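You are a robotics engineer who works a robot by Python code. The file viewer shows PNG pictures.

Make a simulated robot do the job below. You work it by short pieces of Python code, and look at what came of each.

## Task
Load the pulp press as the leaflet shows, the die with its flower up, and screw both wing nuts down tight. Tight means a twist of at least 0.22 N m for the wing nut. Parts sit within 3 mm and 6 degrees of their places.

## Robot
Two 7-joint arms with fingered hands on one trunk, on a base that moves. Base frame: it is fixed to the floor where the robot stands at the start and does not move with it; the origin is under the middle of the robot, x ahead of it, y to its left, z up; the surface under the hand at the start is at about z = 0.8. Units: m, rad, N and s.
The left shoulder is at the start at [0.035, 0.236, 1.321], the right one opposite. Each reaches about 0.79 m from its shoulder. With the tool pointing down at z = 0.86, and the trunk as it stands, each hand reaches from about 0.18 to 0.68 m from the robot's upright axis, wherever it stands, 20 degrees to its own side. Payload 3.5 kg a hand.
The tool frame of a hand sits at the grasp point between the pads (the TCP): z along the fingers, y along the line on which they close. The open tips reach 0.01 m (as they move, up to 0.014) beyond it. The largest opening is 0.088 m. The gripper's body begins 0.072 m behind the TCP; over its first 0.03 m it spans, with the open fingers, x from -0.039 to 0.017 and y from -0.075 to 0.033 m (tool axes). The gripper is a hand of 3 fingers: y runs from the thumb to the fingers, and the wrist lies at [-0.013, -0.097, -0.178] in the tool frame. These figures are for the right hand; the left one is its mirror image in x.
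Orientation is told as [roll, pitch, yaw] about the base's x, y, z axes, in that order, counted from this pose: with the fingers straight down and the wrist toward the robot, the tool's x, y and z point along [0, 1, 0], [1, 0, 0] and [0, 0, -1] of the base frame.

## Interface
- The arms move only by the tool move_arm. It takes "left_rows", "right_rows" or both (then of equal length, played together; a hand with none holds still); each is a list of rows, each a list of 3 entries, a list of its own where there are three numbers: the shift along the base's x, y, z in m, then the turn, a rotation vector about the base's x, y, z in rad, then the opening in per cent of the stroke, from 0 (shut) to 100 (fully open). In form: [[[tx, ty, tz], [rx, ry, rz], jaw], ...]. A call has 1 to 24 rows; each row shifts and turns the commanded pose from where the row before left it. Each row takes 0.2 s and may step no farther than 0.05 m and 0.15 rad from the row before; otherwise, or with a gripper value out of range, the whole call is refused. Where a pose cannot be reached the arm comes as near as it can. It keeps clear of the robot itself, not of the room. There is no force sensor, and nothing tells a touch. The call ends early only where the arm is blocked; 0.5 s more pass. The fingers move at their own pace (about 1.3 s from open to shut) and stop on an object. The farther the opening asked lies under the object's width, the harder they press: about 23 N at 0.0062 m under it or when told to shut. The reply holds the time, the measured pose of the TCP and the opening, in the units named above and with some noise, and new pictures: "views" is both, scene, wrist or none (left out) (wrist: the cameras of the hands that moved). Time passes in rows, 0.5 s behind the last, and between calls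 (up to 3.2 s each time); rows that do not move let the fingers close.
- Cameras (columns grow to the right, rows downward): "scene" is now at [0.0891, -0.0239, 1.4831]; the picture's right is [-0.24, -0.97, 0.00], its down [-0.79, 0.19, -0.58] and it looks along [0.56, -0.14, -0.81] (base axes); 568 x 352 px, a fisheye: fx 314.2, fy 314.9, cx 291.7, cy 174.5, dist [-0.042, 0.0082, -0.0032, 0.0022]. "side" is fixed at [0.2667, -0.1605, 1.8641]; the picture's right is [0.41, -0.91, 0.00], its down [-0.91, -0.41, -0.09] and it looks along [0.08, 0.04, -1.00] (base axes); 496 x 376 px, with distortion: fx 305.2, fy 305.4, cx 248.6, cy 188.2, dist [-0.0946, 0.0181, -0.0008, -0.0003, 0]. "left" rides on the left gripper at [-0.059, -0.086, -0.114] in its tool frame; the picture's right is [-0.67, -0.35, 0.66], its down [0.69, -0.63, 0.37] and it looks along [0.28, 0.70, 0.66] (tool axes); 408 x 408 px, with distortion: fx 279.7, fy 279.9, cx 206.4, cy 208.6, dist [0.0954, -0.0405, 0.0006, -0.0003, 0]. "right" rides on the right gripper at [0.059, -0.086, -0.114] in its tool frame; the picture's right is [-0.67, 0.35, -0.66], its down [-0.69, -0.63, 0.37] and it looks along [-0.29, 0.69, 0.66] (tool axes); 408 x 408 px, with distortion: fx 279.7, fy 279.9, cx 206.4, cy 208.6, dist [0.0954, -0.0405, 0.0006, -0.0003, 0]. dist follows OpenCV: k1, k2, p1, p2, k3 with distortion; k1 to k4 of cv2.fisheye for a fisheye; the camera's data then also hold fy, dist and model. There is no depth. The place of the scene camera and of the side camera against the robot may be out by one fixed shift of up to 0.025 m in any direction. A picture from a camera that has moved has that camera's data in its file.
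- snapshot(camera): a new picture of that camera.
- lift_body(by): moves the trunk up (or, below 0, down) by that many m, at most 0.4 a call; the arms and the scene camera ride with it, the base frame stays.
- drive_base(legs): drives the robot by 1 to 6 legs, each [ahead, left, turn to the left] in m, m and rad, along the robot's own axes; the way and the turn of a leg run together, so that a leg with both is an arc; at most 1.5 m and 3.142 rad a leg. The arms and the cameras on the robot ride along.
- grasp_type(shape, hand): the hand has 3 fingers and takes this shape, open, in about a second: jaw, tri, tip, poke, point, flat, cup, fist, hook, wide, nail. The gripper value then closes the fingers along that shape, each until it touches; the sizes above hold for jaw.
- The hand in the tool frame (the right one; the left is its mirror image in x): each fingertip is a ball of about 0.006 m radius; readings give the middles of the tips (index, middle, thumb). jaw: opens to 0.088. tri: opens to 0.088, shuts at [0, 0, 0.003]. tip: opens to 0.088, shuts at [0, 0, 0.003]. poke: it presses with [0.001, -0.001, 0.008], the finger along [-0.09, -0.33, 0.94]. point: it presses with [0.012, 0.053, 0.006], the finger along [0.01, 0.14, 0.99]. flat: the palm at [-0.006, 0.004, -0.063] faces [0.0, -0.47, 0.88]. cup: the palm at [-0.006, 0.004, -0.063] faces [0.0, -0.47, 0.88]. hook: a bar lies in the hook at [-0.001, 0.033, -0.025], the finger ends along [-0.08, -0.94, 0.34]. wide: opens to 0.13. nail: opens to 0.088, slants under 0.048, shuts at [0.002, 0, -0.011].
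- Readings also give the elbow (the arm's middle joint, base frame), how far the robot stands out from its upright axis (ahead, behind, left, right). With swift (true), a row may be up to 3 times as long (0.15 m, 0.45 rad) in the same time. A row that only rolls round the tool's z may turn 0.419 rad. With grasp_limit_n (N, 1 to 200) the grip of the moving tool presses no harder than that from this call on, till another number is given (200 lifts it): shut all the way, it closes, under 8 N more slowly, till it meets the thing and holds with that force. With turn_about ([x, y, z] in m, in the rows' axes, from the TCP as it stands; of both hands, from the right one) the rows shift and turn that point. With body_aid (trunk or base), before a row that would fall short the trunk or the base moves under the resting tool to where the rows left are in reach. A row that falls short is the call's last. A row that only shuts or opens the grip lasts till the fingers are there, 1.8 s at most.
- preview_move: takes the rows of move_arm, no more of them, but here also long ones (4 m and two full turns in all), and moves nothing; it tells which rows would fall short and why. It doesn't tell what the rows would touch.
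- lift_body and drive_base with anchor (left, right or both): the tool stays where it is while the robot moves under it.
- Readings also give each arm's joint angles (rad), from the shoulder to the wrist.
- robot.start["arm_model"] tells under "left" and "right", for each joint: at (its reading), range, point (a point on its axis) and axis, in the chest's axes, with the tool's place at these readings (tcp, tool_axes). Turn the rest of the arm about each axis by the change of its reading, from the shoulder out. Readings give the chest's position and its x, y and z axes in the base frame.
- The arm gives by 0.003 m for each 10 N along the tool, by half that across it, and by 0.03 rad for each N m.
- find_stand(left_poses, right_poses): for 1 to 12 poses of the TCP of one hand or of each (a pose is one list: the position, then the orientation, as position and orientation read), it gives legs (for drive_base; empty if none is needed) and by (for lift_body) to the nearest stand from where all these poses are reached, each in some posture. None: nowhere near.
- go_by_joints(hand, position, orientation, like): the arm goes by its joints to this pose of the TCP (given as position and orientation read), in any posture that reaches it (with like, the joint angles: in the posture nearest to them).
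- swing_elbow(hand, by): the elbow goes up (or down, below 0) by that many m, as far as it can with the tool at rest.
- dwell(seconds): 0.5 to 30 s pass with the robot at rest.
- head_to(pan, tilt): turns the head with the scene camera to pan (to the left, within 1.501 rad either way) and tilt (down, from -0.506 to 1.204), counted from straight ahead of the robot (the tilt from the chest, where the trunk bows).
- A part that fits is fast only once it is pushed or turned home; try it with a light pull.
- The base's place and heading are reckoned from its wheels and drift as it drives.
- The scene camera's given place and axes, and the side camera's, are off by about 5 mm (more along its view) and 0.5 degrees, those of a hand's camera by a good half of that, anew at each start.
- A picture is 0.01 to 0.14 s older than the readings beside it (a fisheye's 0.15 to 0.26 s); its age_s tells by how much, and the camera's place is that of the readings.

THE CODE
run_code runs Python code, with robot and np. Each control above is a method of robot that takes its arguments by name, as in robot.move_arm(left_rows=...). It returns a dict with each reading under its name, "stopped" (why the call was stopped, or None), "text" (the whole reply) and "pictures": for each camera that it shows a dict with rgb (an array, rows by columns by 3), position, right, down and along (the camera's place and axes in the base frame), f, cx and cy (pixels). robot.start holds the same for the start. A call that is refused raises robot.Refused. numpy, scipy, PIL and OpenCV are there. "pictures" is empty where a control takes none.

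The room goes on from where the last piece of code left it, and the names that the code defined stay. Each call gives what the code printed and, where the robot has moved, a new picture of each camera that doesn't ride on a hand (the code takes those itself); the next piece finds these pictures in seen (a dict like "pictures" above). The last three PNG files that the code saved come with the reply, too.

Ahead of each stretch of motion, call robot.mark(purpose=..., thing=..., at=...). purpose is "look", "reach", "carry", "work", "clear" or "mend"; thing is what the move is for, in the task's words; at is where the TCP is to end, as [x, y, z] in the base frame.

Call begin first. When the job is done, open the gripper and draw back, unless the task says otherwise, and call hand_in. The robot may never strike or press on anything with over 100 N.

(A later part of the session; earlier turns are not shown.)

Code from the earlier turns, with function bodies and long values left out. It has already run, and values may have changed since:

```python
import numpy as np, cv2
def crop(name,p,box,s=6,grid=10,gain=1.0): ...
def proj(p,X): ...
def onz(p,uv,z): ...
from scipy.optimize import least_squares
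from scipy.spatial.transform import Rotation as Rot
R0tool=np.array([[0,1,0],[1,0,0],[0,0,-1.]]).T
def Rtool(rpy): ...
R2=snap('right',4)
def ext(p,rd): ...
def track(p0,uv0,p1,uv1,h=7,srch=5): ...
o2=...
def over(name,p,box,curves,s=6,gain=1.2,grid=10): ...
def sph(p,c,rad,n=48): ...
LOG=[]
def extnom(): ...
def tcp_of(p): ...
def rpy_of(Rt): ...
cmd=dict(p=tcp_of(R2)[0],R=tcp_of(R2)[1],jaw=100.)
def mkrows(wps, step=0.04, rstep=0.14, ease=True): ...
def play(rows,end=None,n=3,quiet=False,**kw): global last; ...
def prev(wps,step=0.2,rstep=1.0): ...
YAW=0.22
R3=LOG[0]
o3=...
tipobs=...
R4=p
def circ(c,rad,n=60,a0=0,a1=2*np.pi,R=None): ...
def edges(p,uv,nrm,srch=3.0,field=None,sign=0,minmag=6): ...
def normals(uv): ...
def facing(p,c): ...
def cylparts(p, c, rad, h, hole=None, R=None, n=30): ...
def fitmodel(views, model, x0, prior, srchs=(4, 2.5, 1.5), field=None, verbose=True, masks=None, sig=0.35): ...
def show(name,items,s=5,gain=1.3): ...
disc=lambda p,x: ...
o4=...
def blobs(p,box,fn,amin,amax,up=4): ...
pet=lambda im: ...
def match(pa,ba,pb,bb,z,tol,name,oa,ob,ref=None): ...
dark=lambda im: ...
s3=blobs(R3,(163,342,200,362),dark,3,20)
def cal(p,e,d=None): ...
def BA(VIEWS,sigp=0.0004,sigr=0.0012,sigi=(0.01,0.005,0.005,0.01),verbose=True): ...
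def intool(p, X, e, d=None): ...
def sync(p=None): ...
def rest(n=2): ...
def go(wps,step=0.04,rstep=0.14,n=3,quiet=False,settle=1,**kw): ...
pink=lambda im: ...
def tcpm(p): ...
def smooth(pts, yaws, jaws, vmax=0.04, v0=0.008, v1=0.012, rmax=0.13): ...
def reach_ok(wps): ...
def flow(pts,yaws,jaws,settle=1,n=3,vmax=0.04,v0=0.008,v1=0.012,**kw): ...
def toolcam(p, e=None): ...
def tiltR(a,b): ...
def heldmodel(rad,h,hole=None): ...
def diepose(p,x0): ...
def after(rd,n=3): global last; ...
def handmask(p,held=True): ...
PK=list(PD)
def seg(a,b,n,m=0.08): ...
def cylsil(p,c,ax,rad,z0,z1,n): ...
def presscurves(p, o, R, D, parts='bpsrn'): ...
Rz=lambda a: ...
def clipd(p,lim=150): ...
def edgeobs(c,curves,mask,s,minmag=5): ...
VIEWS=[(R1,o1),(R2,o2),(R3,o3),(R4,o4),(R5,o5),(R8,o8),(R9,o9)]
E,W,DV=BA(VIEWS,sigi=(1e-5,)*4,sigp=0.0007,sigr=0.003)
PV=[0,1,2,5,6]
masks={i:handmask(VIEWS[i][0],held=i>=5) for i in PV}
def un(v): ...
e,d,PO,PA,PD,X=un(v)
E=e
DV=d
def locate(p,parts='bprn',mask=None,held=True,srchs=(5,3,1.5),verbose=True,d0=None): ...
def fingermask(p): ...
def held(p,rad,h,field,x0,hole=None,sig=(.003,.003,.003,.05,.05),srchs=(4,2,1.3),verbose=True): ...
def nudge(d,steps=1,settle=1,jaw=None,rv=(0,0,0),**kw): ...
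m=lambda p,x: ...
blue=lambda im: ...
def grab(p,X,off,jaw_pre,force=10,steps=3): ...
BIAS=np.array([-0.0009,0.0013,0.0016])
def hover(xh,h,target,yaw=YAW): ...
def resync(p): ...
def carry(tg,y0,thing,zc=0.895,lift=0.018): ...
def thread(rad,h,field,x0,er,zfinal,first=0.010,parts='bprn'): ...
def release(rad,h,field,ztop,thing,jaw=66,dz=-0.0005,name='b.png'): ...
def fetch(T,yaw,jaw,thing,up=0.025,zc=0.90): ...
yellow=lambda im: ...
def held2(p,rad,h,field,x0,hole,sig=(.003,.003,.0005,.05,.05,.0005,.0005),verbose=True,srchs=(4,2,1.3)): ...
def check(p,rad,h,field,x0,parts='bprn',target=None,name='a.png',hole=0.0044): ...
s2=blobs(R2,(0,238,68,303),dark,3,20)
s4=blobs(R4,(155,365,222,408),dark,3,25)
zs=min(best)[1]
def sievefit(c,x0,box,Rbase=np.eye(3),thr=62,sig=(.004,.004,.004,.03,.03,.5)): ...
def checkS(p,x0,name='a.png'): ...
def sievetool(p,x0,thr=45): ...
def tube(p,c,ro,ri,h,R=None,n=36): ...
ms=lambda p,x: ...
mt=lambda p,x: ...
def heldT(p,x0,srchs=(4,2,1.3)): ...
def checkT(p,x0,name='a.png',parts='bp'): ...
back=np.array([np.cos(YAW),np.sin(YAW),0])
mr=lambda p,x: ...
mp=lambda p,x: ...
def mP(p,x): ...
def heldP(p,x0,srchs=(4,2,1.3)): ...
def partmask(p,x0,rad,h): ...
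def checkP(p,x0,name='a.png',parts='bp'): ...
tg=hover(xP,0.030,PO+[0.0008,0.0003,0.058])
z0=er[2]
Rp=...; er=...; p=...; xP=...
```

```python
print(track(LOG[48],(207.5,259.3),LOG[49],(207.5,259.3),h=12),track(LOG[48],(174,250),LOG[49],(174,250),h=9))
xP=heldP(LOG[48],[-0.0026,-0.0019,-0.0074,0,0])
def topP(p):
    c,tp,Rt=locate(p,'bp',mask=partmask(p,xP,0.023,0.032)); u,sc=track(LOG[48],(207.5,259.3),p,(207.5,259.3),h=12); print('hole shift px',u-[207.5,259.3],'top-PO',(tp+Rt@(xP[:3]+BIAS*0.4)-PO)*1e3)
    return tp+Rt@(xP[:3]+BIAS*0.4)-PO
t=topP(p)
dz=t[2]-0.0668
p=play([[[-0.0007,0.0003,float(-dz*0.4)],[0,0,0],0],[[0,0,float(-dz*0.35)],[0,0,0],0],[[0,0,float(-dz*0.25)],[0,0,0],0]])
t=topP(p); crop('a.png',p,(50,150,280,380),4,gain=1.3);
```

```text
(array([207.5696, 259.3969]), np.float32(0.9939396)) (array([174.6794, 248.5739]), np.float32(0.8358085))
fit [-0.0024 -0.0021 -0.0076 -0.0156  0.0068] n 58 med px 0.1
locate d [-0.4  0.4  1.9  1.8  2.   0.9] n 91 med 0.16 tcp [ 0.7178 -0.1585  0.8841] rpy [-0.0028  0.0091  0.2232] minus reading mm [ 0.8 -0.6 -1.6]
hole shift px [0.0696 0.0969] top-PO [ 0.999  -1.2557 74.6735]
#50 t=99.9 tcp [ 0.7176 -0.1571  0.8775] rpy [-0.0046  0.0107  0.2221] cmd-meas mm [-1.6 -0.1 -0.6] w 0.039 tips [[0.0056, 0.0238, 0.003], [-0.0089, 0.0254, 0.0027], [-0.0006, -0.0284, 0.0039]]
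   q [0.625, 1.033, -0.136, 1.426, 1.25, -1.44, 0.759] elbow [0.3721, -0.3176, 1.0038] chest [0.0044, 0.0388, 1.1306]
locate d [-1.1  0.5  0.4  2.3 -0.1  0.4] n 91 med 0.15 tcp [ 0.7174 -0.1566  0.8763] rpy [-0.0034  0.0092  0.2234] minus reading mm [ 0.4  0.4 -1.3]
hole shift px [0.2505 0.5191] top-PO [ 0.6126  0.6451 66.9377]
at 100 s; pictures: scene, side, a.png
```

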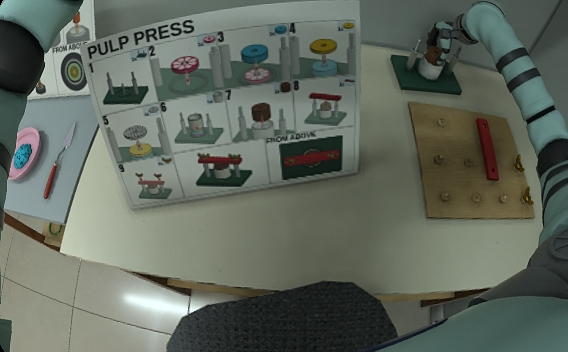

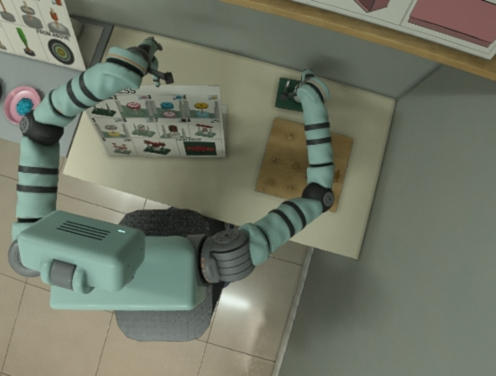

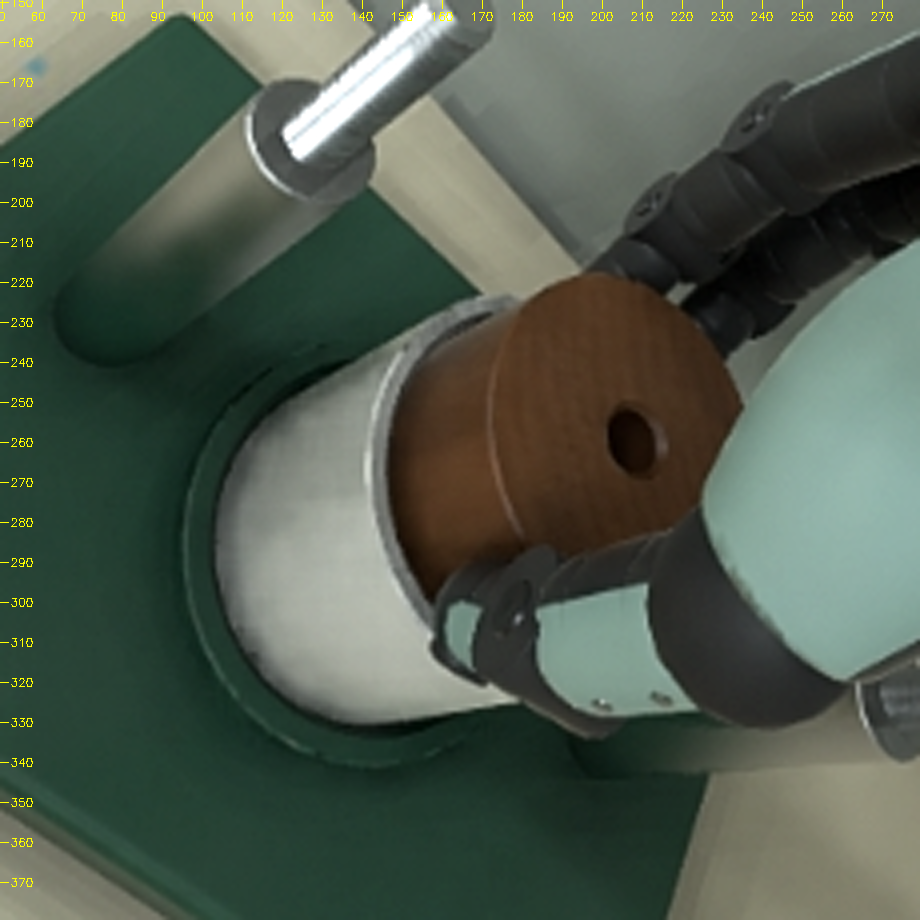

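```python
robot.mark(purpose='clear',thing='plunger',at=list(map(float,cmd['p']+[0,0,0.03])))
p=play([[[0,0,-0.0008],[0,0,0],0],[[0,0,0],[0,0,0],66]])
t=topP(p); crop('b.png',p,(50,150,280,380),4,gain=1.3)
pPl=p
def barcurves(p,o,R,B,n=24):
    # o: middle of the top face; R columns: along, across, up
    a,b,w=R.T; cl=R.T@(p['position']-o); L,Wd,T,s,rh=B; P_=lambda x,y,z:o+a*x+b*y+w*z; out=[]
    for sg in (1,-1):
        z=-T if cl[1]*sg>Wd else 0; out.append(seg(P_(-L,sg*Wd,z),P_(L,sg*Wd,z),n*2,0.03))
        z=-T if cl[0]*sg>L else 0; out.append(seg(P_(sg*L,-Wd,z),P_(sg*L,Wd,z),n//3,0.15))
        out.append(circ(P_(sg*s,0,0),rh,16,0,2*np.pi,R))
    return out
bviews=[cal(VIEWS[i][0],E,DV[i]) for i in (0,1,2,3,4)]; bm=[None,None]+[handmask(VIEWS[i][0],False) for i in (2,3,4)]
red=lambda im:im[...,0]-1.3*im[...,1]
mb=lambda p,x: barcurves(p,x[:3],Rz(x[3]),x[4:9])
x0=np.r_[(W['barN']+W['barF'])/2,0.083,0.0765,0.0138,0.01,0.0575,0.0048]
xbar=fitmodel(bviews,mb,x0,lambda x:(x-x0)/[.005,.005,.005,.1,.005,.005,.005,.005,.002],srchs=(3,2,1.3),masks=bm,field=red)
show('a.png',[(c,mb(c,xbar)) for c in bviews[1:4]],3.5,1.3)
```

```text
#51 t=101.3 tcp [ 0.7169 -0.1581  0.8768] rpy [-0.0034  0.0097  0.2234] cmd-meas mm [-0.9  0.9 -0.7] w 0.0582 tips [[0.005, 0.0346, 0.0032], [-0.0091, 0.0349, 0.0026], [-0.0002, -0.0366, 0.0033]]
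   q [0.621, 1.033, -0.134, 1.426, 1.246, -1.435, 0.757] elbow [0.3738, -0.3156, 1.0022] chest [0.0046, 0.0389, 1.1306]
locate d [-1.8 -0.2  1.4  1.6  0.6 -0. ] n 91 med 0.16 tcp [ 0.7173 -0.157   0.8749] rpy [-0.0032  0.0082  0.2243] minus reading mm [ 0.7  0.8 -2. ]
hole shift px [-0.5108 -0.0263] top-PO [ 0.5063  0.2985 65.5096]
fit [ 0.5215 -0.2956  0.8264  0.0837  0.0769  0.0139  0.0116  0.0584  0.004 ] n 467 med px 0.2
at 101 s; pictures: scene, side, b.png, a.png
```

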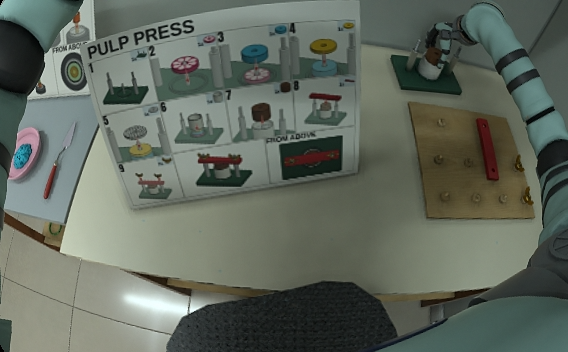

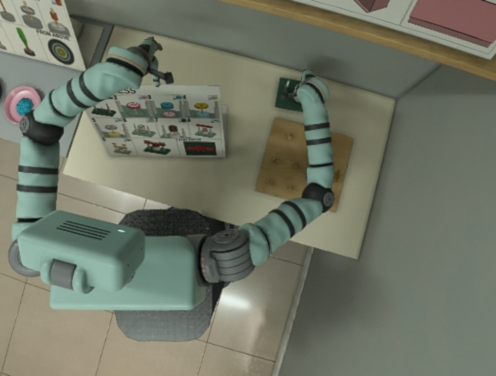

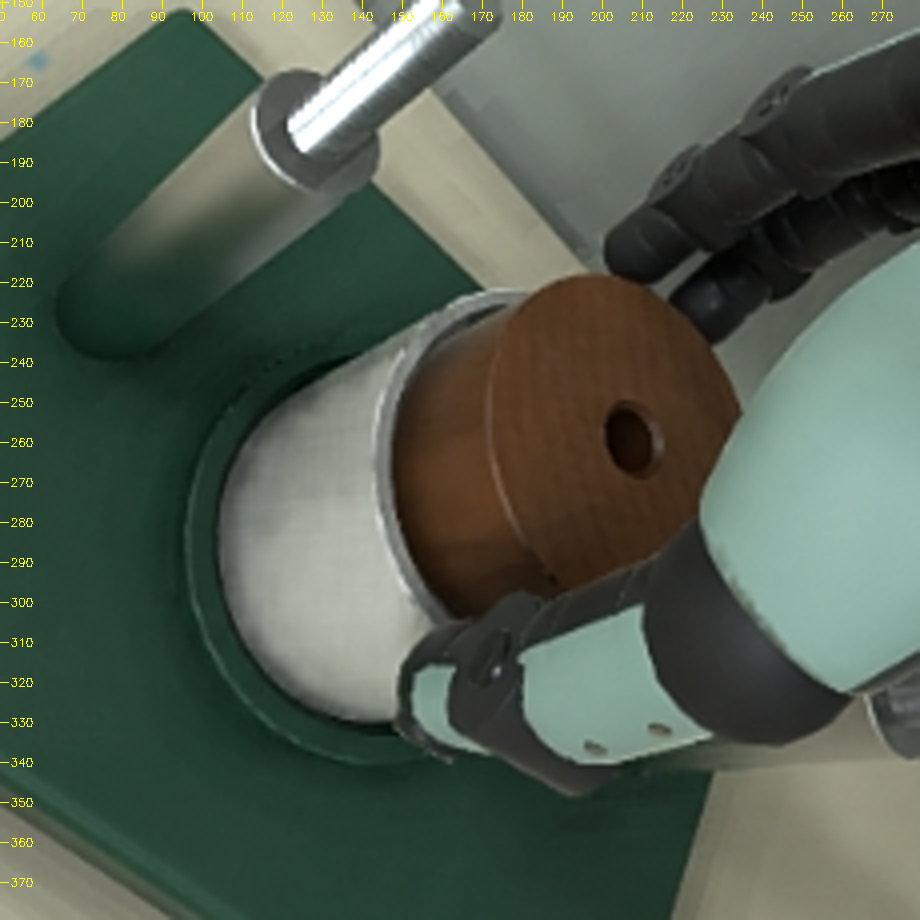

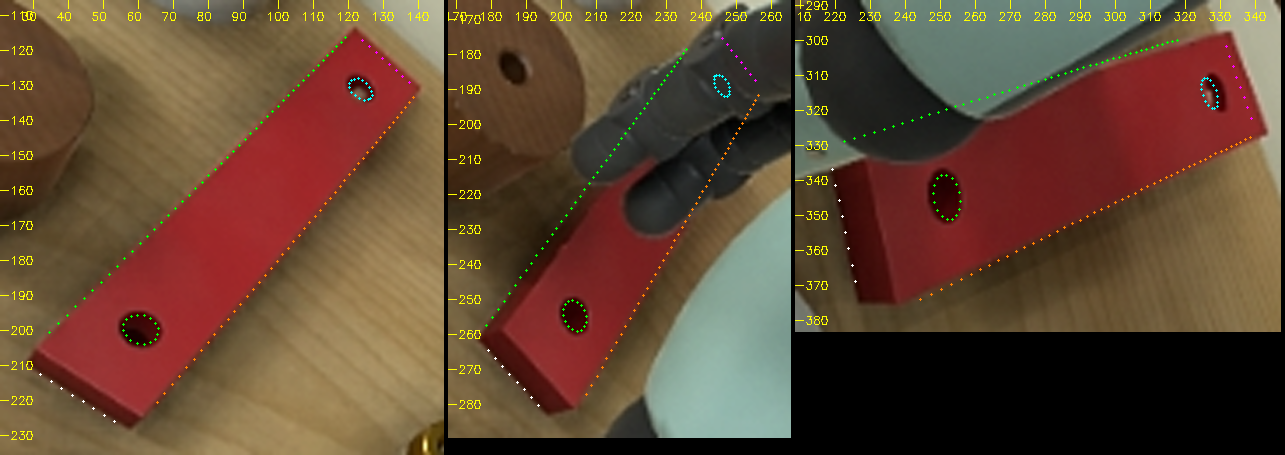

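```python
E_old,PO_old,PD_old,DV_old,W_old=E.copy(),PO.copy(),dict(PD),DV.copy(),dict(W)
# add the sieve's holes as points
A_=onz(cal(R2,E,DV[1]),s2[:,:2],zs);B_=onz(cal(R4,E,DV[3]),s4[:,:2],zs);C_=onz(cal(R3,E,DV[2]),s3[:,:2],zs)
for ob_,P_,sb in ((o4,B_,s4),(o3,C_,s3)):
    for j,b_ in enumerate(P_):
        dd=np.linalg.norm(A_-b_,axis=1); i=dd.argmin()
        if dd[i]<0.0012 and (ob_ is o3 or j%2==0): o2[f'sho{i}']=s2[i,:2]; ob_[f'sho{i}']=sb[j,:2]; W[f'sho{i}']=A_[i]
names=[k for k in W if k not in('Atop','Btop','Ash','Bsh','Ptop','Pbase','Abase','Bbase','cFL','cFR','cNR','sleeve')]
X0=np.array([W[k] for k in names]); d0=np.array([PD[k] for k in PK]); nv=len(VIEWS)
v=np.r_[E[:6],DV.ravel(),PO,PA,d0,X0.ravel()]*1e3
for s in (2,1.3):
    e,d,o_,a_,D_,X=un(v); ob={}
    for i in PV:
        c=cal(clipd(VIEWS[i][0]),e,d[i]); ob[i]=edgeobs(c,presscurves(c,o_,Rz(a_),D_,'bprn'),masks[i],s)
    def res(v):
        e,d,o_,a_,D_,X=un(v); r=[]
        for i,(p_,o) in enumerate(VIEWS):
            c=cal(p_,e,d[i]); ks=[k for k in o if k in X]; sg=np.array([0.15 if k[:3] in('pet','sho') else 0.4 for k in ks])[:,None]
            r.append(((proj(c,np.array([X[k] for k in ks]))-np.array([o[k] for k in ks]))/sg).ravel())
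            r.append(d[i,:3]/0.0007); r.append(d[i,3:]/0.003)
            if i in ob:
                ee,nr,ok=ob[i]; z=(((proj(c,np.concatenate(presscurves(c,o_,Rz(a_),D_,'bprn')))-ee)*nr).sum(1))[ok]/0.4
                r.append(np.sign(z)*np.sqrt(np.log1p(z*z))*0.7)
        r.append(e[:3]/0.002); r.append(e[3:]/0.005); r.append((np.array([D_[k] for k in PK])-d0)/0.002)
        for x,u in tipobs: r.append((proj(cal(R2,e),x)-u)/1.5)
        r.append(np.array([(X[a]-X[b])[2]/0.0005 for a,b in [('bFR','bNR'),('bFL','bNR'),('bNL','bNR'),('nut1','nut2'),('speck','speck2')]]))
        return np.concatenate(r)
    o=least_squares(res,v,method='lm',max_nfev=1500,xtol=1e-6,ftol=1e-5); v=o.x; print(s,o.cost,len(o.fun))
e,d,o_,a_,D_,X=un(v)
print('E',e*1e3); print(d*1e3); print(o_,a_); print({k:round(float(x)*1e3,2) for k,x in D_.items()})
for k in ['die','yel','blue','plun','barN','barF','barFL','barFR','barNL','barNR','nut1','nut2','speck','bNR']: print(k,X[k])
print(np.linalg.norm(X['barN']-X['barF']))
```

```text
2 122.1725706639027 1059
1.3 103.88579384274624 1052
E [-0.8064  1.3773  0.211   3.5847  0.1638 -0.272 ]
[[ 0.0408 -0.0089 -0.1781 -0.4249  1.4576  1.0244]
 [ 0.2512  0.2502 -0.6627 -1.15   -0.184  -0.2019]
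 [ 0.2618 -0.3116 -0.2647 -3.0408 -1.7012 -1.1892]
 [ 0.8952 -0.0656  0.3652  2.9803  0.1067  0.8611]
 [-0.5059  0.2524  0.3873  0.3832 -0.1121  1.6526]
 [-0.7976 -0.0817  0.2518  1.4594  0.9034 -0.8842]
 [ 0.1807  0.5457  0.1046 -0.3586  1.0588 -1.2127]]
[ 0.7161 -0.1595  0.8172] 0.22300842100589804
{'L': 84.58, 'Wd': 54.66, 'T': 12.92, 's': 55.93, 'rp': 7.91, 'hs': 67.24, 'rs': 3.67, 'ht': 97.5, 'ro': 33.0, 'ri': 29.44, 'hr': 3.8, 'rn': 3.48, 'hp': 48.0, 'du': 0.1, 'dv': -0.12}
die [ 0.3955 -0.2496  0.8272]
yel [ 0.3854 -0.176   0.8263]
blue [ 0.4644 -0.165   0.8333]
plun [ 0.4741 -0.2394  0.852 ]
barN [ 0.465  -0.2998  0.8247]
barF [ 0.5764 -0.2901  0.831 ]
barFL [ 0.594  -0.2752  0.8327]
barFR [ 0.5956 -0.3023  0.8327]
barNL [ 0.4473 -0.2876  0.8198]
barNR [ 0.4477 -0.3151  0.8236]
nut1 [ 0.4939 -0.3817  0.8308]
nut2 [ 0.416  -0.3942  0.8307]
speck [ 0.6943 -0.3711  0.8017]
bNR [ 0.3813 -0.4283  0.8088]
0.11197721438995824
at 101 s; pictures: none, as the robot has not moved
```

```python
E,DV,PO,PA,PD=e,d,o_,a_,D_; W.update(X)
c2=cal(R2,E,DV[1]); zs=np.mean([X[k][2] for k in X if k[:3]=='sho']); A=onz(c2,s2[:,:2],zs); SV=onz(c2,o2['sieve'],zs); rr=np.linalg.norm(A-SV,axis=1); A=A[rr<0.021]; rr=rr[rr<0.021]; ring=(rr>0.011).astype(int)+(rr>0.016)
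o=least_squares(lambda v:np.linalg.norm(A[:,:2]-v[:2],axis=1)-v[2:][ring],np.r_[SV[:2],0.0086,0.0135,0.018],x_scale=0.001); print(zs,o.x); SV=np.r_[o.x[:2],zs]; HP=A-SV
for i in (34,35,36):
    q=LOG[i]; c,tp,Rt=locate(q); x1=sievetool(q,[-0.0028,-0.0017,-0.001,0,0.02,0.033]); print('sieve top - PO',(tp+Rt@x1[:3]-PO)*1e3)
def Rbar(x): return Rz(x[3])@Rot.from_euler('yx',[x[4],x[5]]).as_matrix()
bviews=[cal(VIEWS[i][0],E,DV[i]) for i in (0,1,2,3,4)]
mb=lambda p,x: barcurves(p,x[:3],Rbar(x),x[6:11])
x0=np.r_[(W['barN']+W['barF'])/2,0.087,-0.056,0,0.075,0.0138,0.0116,0.056,0.0045]
xbar=fitmodel(bviews,mb,x0,lambda x:(x-x0)/[.005,.005,.005,.1,.1,.1,.005,.005,.005,.0003,.002],srchs=(3,2,1.3),masks=bm,field=red)
show('a.png',[(c,mb(c,xbar)) for c in bviews[1:4]],3.5,1.3)
```

```text
0.8247371700302392 [ 0.4062 -0.3243  0.0087  0.0136  0.0184]
locate d [-1.8  0.9  1.6  0.6  2.   0.1] n 122 med 0.14 tcp [ 0.715  -0.1567  0.8656] rpy [-0.0013  0.0032  0.2142] minus reading mm [ 0.  0. -2.]
sieve [-0.0031 -0.0008 -0.0005 -0.0028  0.0314  0.0293] n 30 med px 0.03
sieve top - PO [-1.1595 -0.3755 48.9886]
locate d [-1.3 -0.   1.2 -0.4  2.6  0.1] n 122 med 0.17 tcp [ 0.716  -0.1559  0.8526] rpy [-0.0004  0.0036  0.2138] minus reading mm [ 0.5  0.7 -1.2]
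sieve [-0.0031 -0.0008 -0.0004 -0.0026  0.0317  0.0297] n 30 med px 0.04
sieve top - PO [-0.1356  0.4364 35.8705]
locate d [-1.  -0.3  0.8 -0.3  1.   0.7] n 115 med 0.13 tcp [ 0.7165 -0.1565  0.8524] rpy [-0.0007  0.0025  0.2137] minus reading mm [ 0.1  0.5 -1. ]
sieve [-0.003  -0.0007  0.0004 -0.0003  0.0094  0.0338] n 34 med px 0.03
sieve top - PO [ 0.3533 -0.0027 34.9312]
fit [ 0.5208 -0.2952  0.8277  0.0851 -0.0636 -0.0044  0.0745  0.0139  0.0112  0.0557  0.0039] n 503 med px 0.16
at 101 s; pictures: a.png
```

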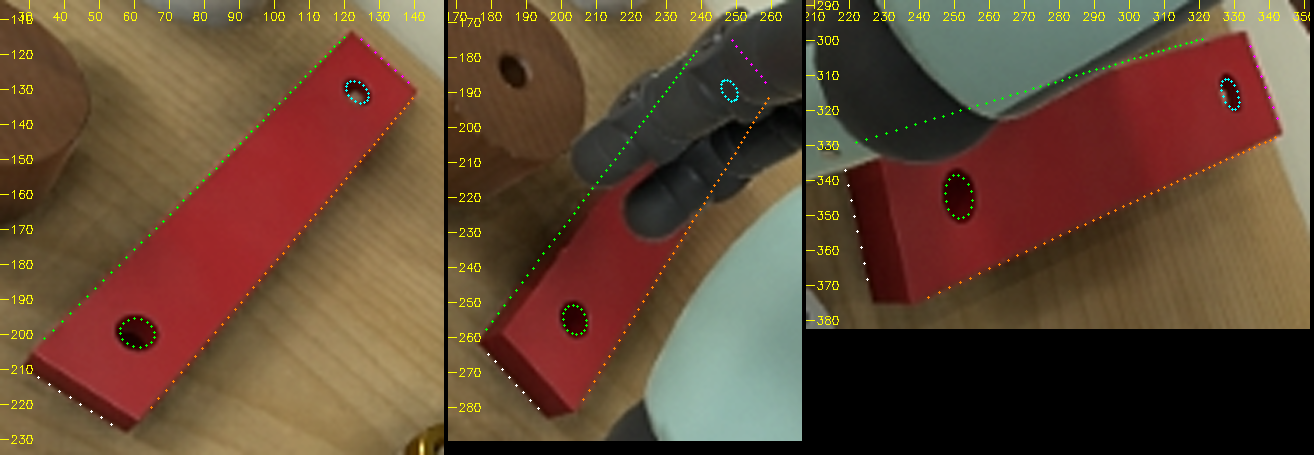

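```python
BIAS=np.zeros(3)
def flow2(pts,yaws,jaws,tilt0=(0,0,0),tilt1=(0,0,0),settle=1,n=3,vmax=0.04,v0=0.008,v1=0.012,lag=0,**kw):
    # tilts: rotation vectors in the tool's axes, blended along the way
    w=smooth(pts,yaws,jaws,vmax,v0,v1); N=len(w); out=[]
    for i,(P_,y,j,s) in enumerate(w):
        f=np.clip((i+1-lag)/max(N-2-lag,1),0,1); out.append((P_,Rtool([0,0,y])@Rot.from_rotvec((1-f)*np.array(tilt0)+f*np.array(tilt1)).as_matrix(),j,s))
    if not reach_ok(out): print('not moved'); return None
    return go(out,rstep=0.149,settle=settle,n=n,**kw)
Rg=Rbar(xbar*[1,1,1,1,1,0,1,1,1,1,1])@Rz(np.pi/2)@R0tool; yb=xbar[3]+np.pi/2
tl=Rot.from_matrix(Rtool([0,0,yb]).T@Rg).as_rotvec(); print(tl)
resync(pPl); c0=cmd['p'].copy(); T=xbar[:3]-Rg[:,2]*0.024+[0.001,0.001,0]
robot.mark(purpose='reach',thing='bar',at=list(map(float,T)))
p=flow2([c0+[0,0,0.024],c0-0.035*back+[0,0,0.032],(0.63,-0.195,0.905),(0.55,-0.265,0.88),T+[0.001,0.003,0.008],T],[YAW,YAW,0.5,1.35,yb,yb],[66,66,62,55,52,52],tilt1=tl,v0=0.012,lag=5)
c=cal(p,E); BD=xbar[6:].copy(); BD[3]=0.056
mb2=lambda p,x: barcurves(p,x[:3],Rbar(x),BD)
x0=xbar[:6].copy()
xx=fitmodel([c],mb2,x0,lambda x:(x-x0)/[.003,.003,.0015,.01,.01,.02],srchs=(6,3,1.5),masks=[handmask(p,False)],field=red)
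over('a.png',c,(0,100,408,408),mb2(c,xx),2.7,1.3);
```

```text
[-0.     -0.0636  0.    ]
#52 t=104.7 tcp [ 0.5215 -0.2935  0.8495] rpy [-0.0627 -0.0023  1.6605] cmd-meas mm [-1.2 -0.9  2.2] w 0.0455 tips [[0.0042, 0.029, 0.0031], [-0.0093, 0.029, 0.0027], [0.0004, -0.0306, 0.0028]]
   q [-0.068, 1.114, 0.431, 1.534, 2.375, -1.918, -0.824] elbow [0.2433, -0.4174, 1.0023] chest [0.0051, 0.0377, 1.1319]
fit [ 0.5206 -0.2974  0.827   0.0874 -0.0654 -0.0104] n 100 med px 0.13
at 105 s; pictures: scene, side, a.png
```

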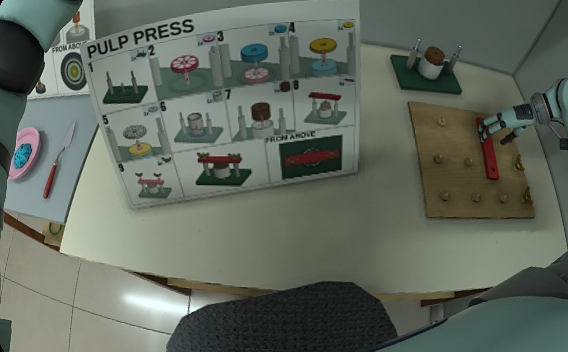

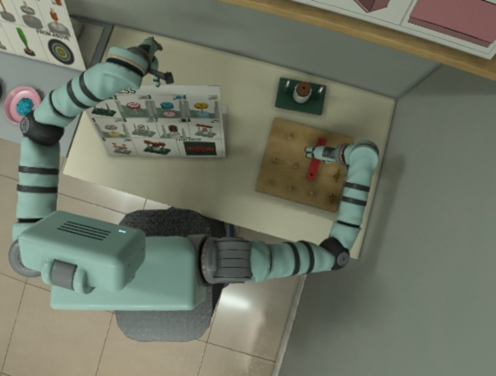

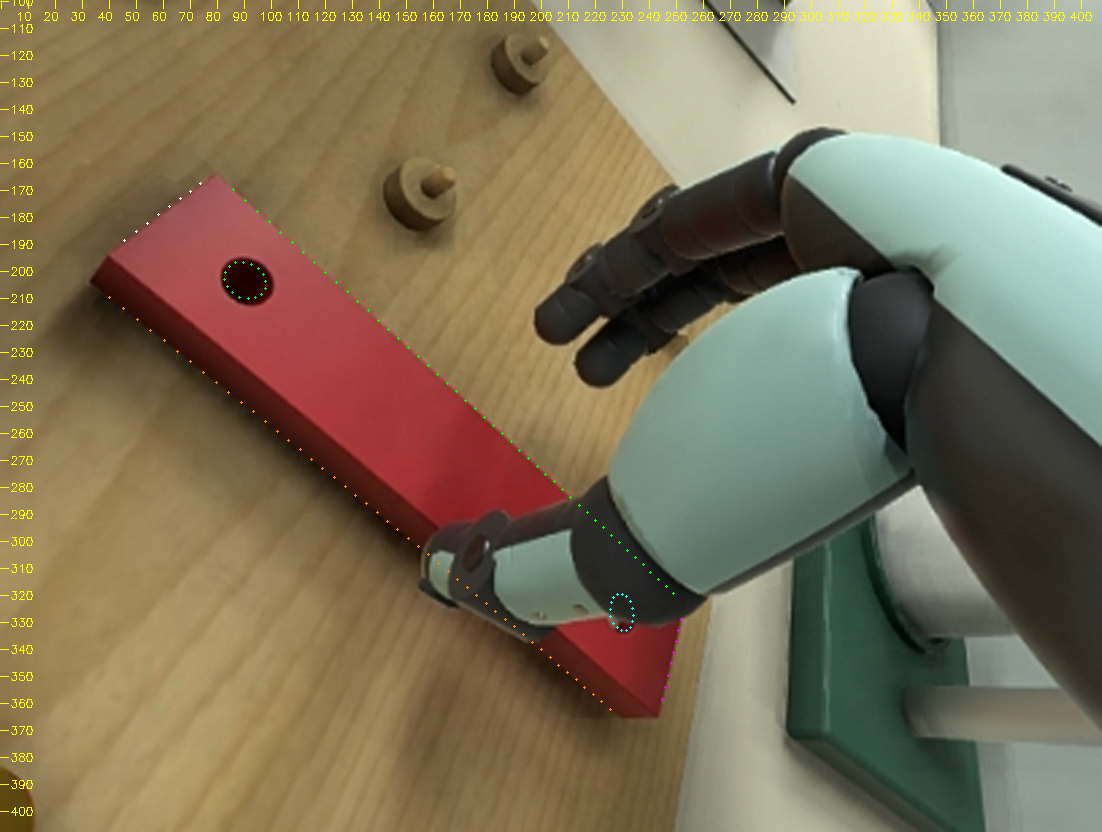

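```python
BD[4]=0.0046
p=grab(p,xx[:3],[-0.001,-0.0005,-0.002],42,force=20)
def RbT(x): return Rot.from_rotvec(x[3:6]).as_matrix()@np.diag([1,-1,-1.])
mbT=lambda p,x: barcurves(p,x[:3],RbT(x),BD)
def heldB(p,x0,srchs=(4,2,1.3),extra=None):
    tc=toolcam(p); x0=np.array(x0,float); mk=fingermask(p)
    mk=cv2.dilate(mk.astype(np.uint8),np.ones((5,5),np.uint8)).astype(bool)
    if extra is not None: mk=mk|extra
    return fitmodel([tc],mbT,x0,lambda x:(x-x0)/[.003,.003,.002,.03,.03,.05],srchs=srchs,masks=[mk],field=red)
xBr=heldB(p,[-0.001,-0.0005,-0.002,0,0,0])
tc=toolcam(p); over('a.png',tc,(30,100,330,380),mbT(tc,xBr),3.6,1.3);
```

```text
delta mm [ -1.7517  -3.4958 -24.6032]
#53 t=107.5 tcp [ 0.5186 -0.2972  0.8265] rpy [-0.0629  0.0001  1.6589] cmd-meas mm [-0.  -0.7  0.5] w 0.0221 tips [[0.0046, 0.0175, 0.0024], [-0.0089, 0.0184, 0.0028], [-0.0006, -0.0169, 0.0018]]
   q [-0.061, 1.068, 0.414, 1.503, 2.325, -1.909, -0.874] elbow [0.2401, -0.4114, 0.9895] chest [0.0052, 0.0378, 1.1319]
fit [-0.0016 -0.0006 -0.0014  0.0261  0.0021  0.0105] n 80 med px 0.09
at 107 s; pictures: scene, side, a.png
```

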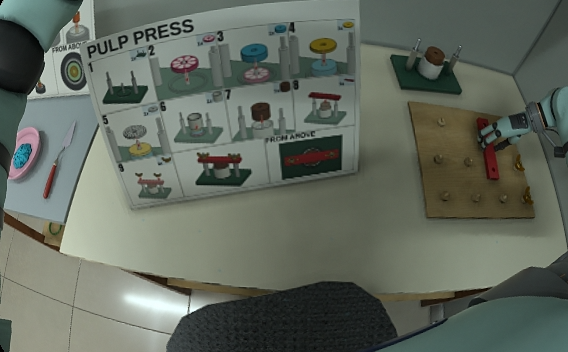

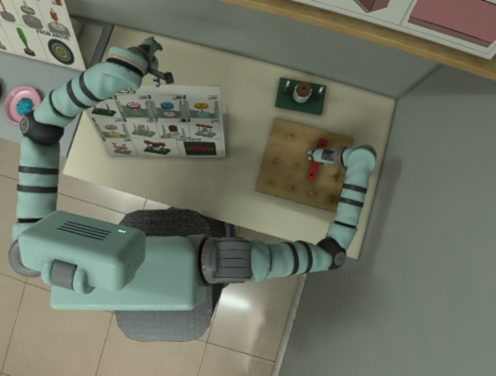

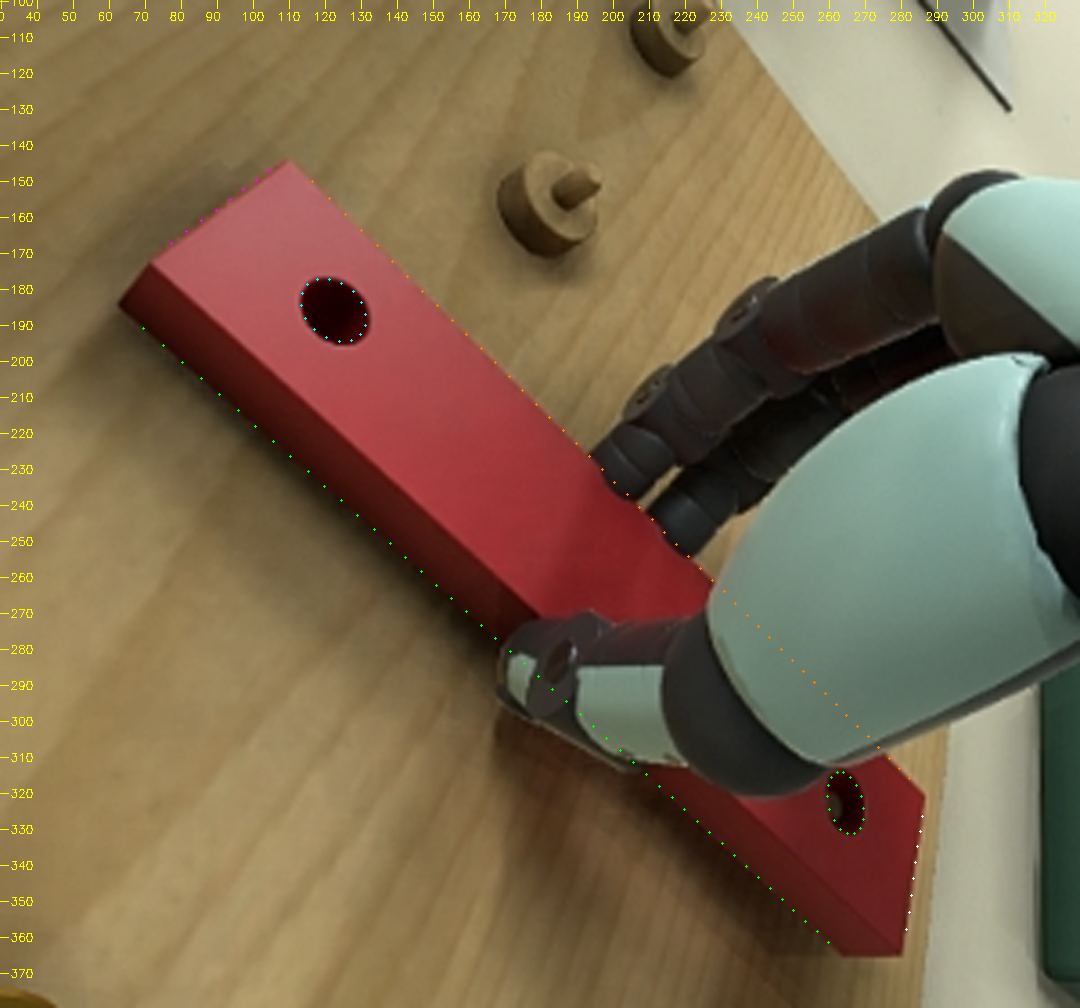

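```python
STUD=0.0985
def checkB(p,x0,name='a.png',parts='bp',srchs=(4,2,1.3)):
    tc=toolcam(p); mk=handmask(p,False).astype(np.uint8); R=RbT(x0)
    cor=np.array([x0[:3]+R@[a*0.078,b*0.017,z] for a in(1,-1) for b in(1,-1) for z in(0.002,-0.014)]); cv2.fillPoly(mk,[cv2.convexHull(np.int32(proj(tc,cor)))],1)
    c=cal(p,E); cv2.fillPoly(mk,[cv2.convexHull(np.int32(proj(c,np.concatenate([circ(PO,0.031),circ(PO+[0,0,0.047],0.031),circ(PO+[0,0,0.068],0.025)]))))],1)
    c,tp,Rt=locate(p,parts,mask=mk.astype(bool)); x=heldB(p,x0,srchs); Rp=Rt@RbT(x); o=tp+Rt@x[:3]; u=Rz(PA)[:,1]
    eA=o+Rp@[0.056,0,-0.012]-(PO+u*PD['s']); eB=o+Rp@[-0.056,0,-0.012]-(PO-u*PD['s'])
    print('A',np.round(eA*1e3,1),'B',np.round(eB*1e3,1),'normal',Rp[:,2])
    over(name,c,(20,100,330,400),presscurves(c,PO,Rz(PA),PD,'bps')+barcurves(c,o,Rp,BD),3.4,1.2)
    return x,eA,eB,Rp
def barpose(x,h):
    Rw=Rz(PA+np.pi/2); Rt=Rw@RbT(x).T; return PO+[0,0,h+0.012]-Rt@x[:3],Rt
resync(p); c0=cmd['p'].copy()
tg,Rtg=barpose(xBr*[1,1,1,0.3,1,1],0.110); yt=rpy_of(Rtg)[2]; t1=Rot.from_matrix(Rtool([0,0,yt]).T@Rtg).as_rotvec(); y0=rpy_of(cmd['R'])[2]; t0=Rot.from_matrix(Rtool([0,0,y0]).T@cmd['R']).as_rotvec(); print(tg,yt,t0,t1)
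robot.mark(purpose='carry',thing='bar',at=list(map(float,tg)))
p=flow2([c0+[0,0,0.018],c0+[0.012,0.01,0.052],(0.59,-0.235,0.925),tg-0.055*back+[0,0,0.008],tg-0.006*back+[0,0,0.003],tg],[y0,y0-0.15,0.85,yt,yt,yt],[0]*6,tilt0=t0,tilt1=t1,v0=0.006,v1=0.006,lag=2)
xBr,eA,eB,Rp=checkB(p,xBr,srchs=(7,4,2,1.3))
```

```text
[ 0.7163 -0.1578  0.9377] 0.23350206767920745 [-0.0009 -0.0624  0.    ] [-0.0078 -0.0021  0.    ]
#54 t=111.5 tcp [ 0.7171 -0.1565  0.9388] rpy [-0.0006 -0.0056  0.2325] cmd-meas mm [-0.8 -1.3 -1. ] w 0.0219 tips [[0.0046, 0.0175, 0.0024], [-0.0089, 0.0184, 0.0028], [-0.0006, -0.0169, 0.0018]]
   q [0.707, 1.208, -0.23, 1.485, 1.415, -1.464, 0.843] elbow [0.3803, -0.3368, 1.0548] chest [0.0065, 0.0392, 1.1303]
locate d [-1.1  1.1  0.3 -1.   1.2  0.9] n 79 med 0.08 tcp [ 0.7163 -0.157   0.9375] rpy [-0.0011 -0.006   0.2308] minus reading mm [-0.2  0.2 -1.5]
fit [-0.0019 -0.0003 -0.0006  0.0046 -0.0086  0.0098] n 81 med px 0.07
A [  0.5   0.6 108.4] B [  0.3   0.4 109.5] normal [-0.0036  0.0091  1.    ]
at 112 s; pictures: scene, side, a.png
```

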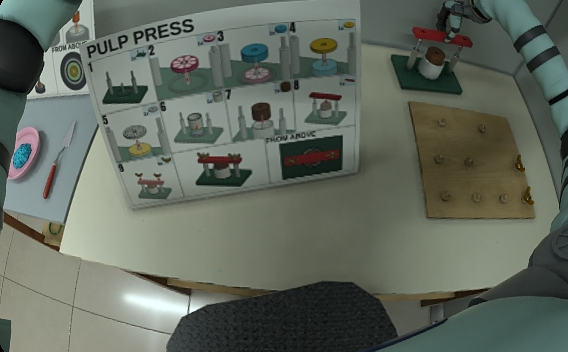

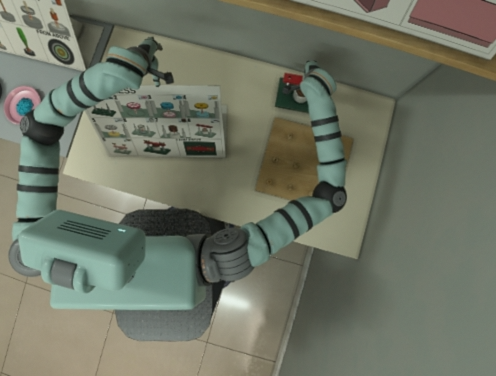

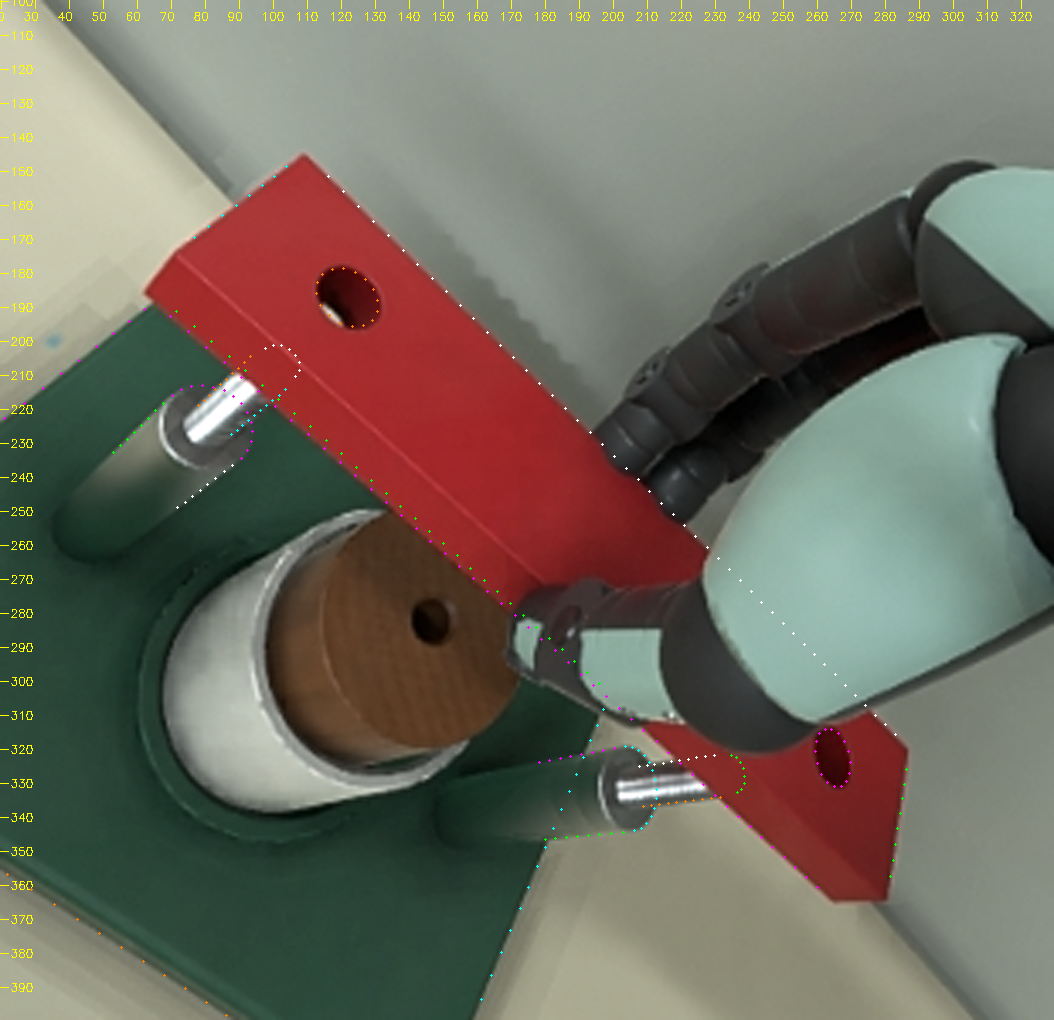

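```python
em=(eA+eB)/2
p=nudge([-em[0]+0.0005,-em[1],-(em[2]-0.1005)],steps=2,rv=[0.008,0.002,0.0015])
xBr,eA,eB,Rp=checkB(p,xBr)
```

```text
#55 t=113.0 tcp [ 0.7162 -0.1571  0.9315] rpy [-0.001  -0.0065  0.2308] cmd-meas mm [ 0.2 -1.3 -2.2] w 0.0219 tips [[0.0046, 0.0175, 0.0024], [-0.0089, 0.0184, 0.0028], [-0.0006, -0.0169, 0.0018]]
   q [0.695, 1.201, -0.232, 1.487, 1.4, -1.449, 0.84] elbow [0.3783, -0.3384, 1.0499] chest [0.0066, 0.0393, 1.1303]
locate d [-1.   0.3  0.4 -0.6  0.3 -0.2] n 73 med 0.08 tcp [ 0.7159 -0.1569  0.9305] rpy [-0.0015 -0.0063  0.2305] minus reading mm [ 0.1 -0.1 -1.4]
fit [-0.0018 -0.0002 -0.0005 -0.0019 -0.011   0.0114] n 80 med px 0.06
A [  0.3   0.8 101.1] B [ -0.1   0.6 102.5] normal [-0.0107  0.0103  0.9999]
at 113 s; pictures: scene, side, a.png
```

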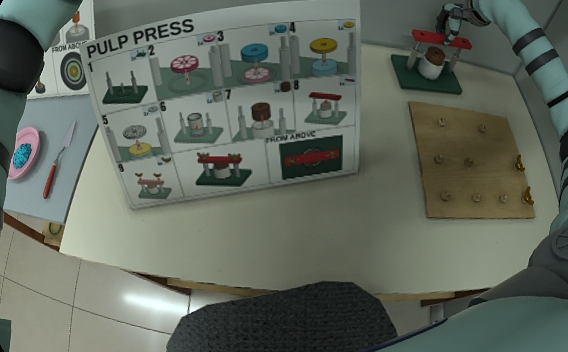

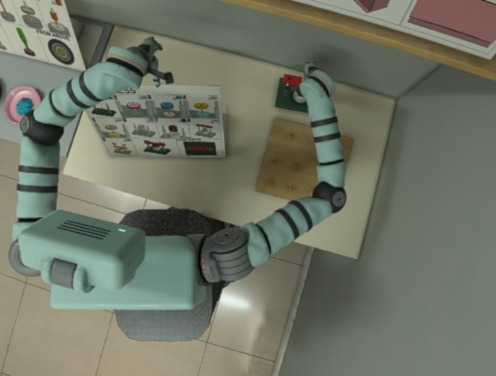

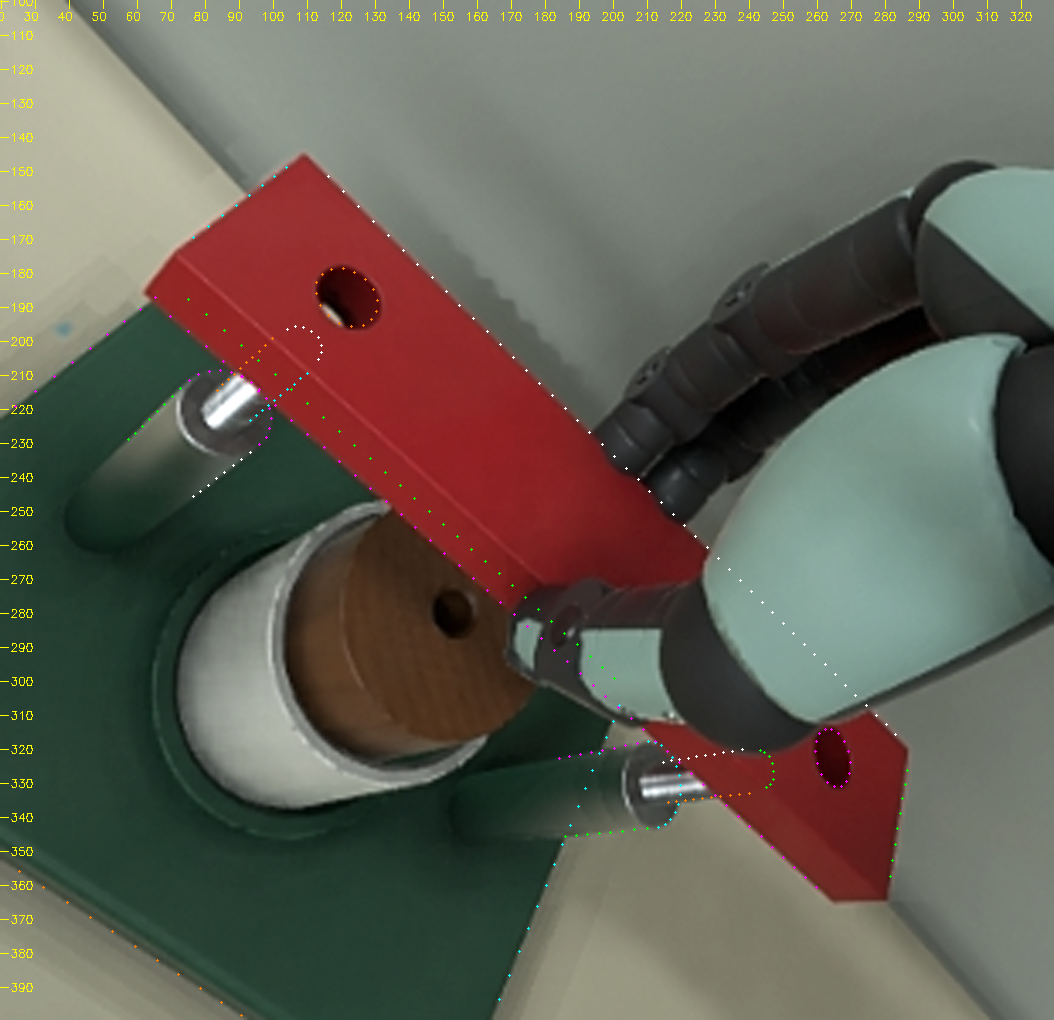

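```python
z0=(eA[2]+eB[2])/2
p=play([[[0,-0.0007,-0.0015],[0.003,0,0],0],[[0,0,-0.003],[0,0,0],0],[[0,0,-0.003],[0,0,0],0]])
xBr,eA,eB,Rp=checkB(p,xBr)
```

```text
#56 t=113.9 tcp [ 0.7158 -0.1586  0.9234] rpy [ 0.0088 -0.0033  0.2314] cmd-meas mm [ 0.6 -0.4 -1.6] w 0.0218 tips [[0.0066, 0.0168, 0.0033], [-0.0099, 0.0178, 0.003], [-0.0006, -0.0169, 0.0018]]
   q [0.679, 1.19, -0.23, 1.475, 1.391, -1.422, 0.822] elbow [0.3756, -0.3386, 1.0476] chest [0.0065, 0.0392, 1.1303]
locate d [-1.3  0.2  1.8 -0.4  0.8  0.9] n 60 med 0.09 tcp [ 0.7164 -0.1584  0.9214] rpy [ 0.0088 -0.0039  0.2302] minus reading mm [ 0.3  0.5 -1.1]
fit [-0.0016 -0.0008 -0.0012  0.0369  0.0006 -0.0146] n 80 med px 0.07
A [-1.6 -0.8 94. ] B [ 0.8 -0.4 92.9] normal [ 0.0342 -0.0013  0.9994]
at 114 s; pictures: scene, side, a.png
```

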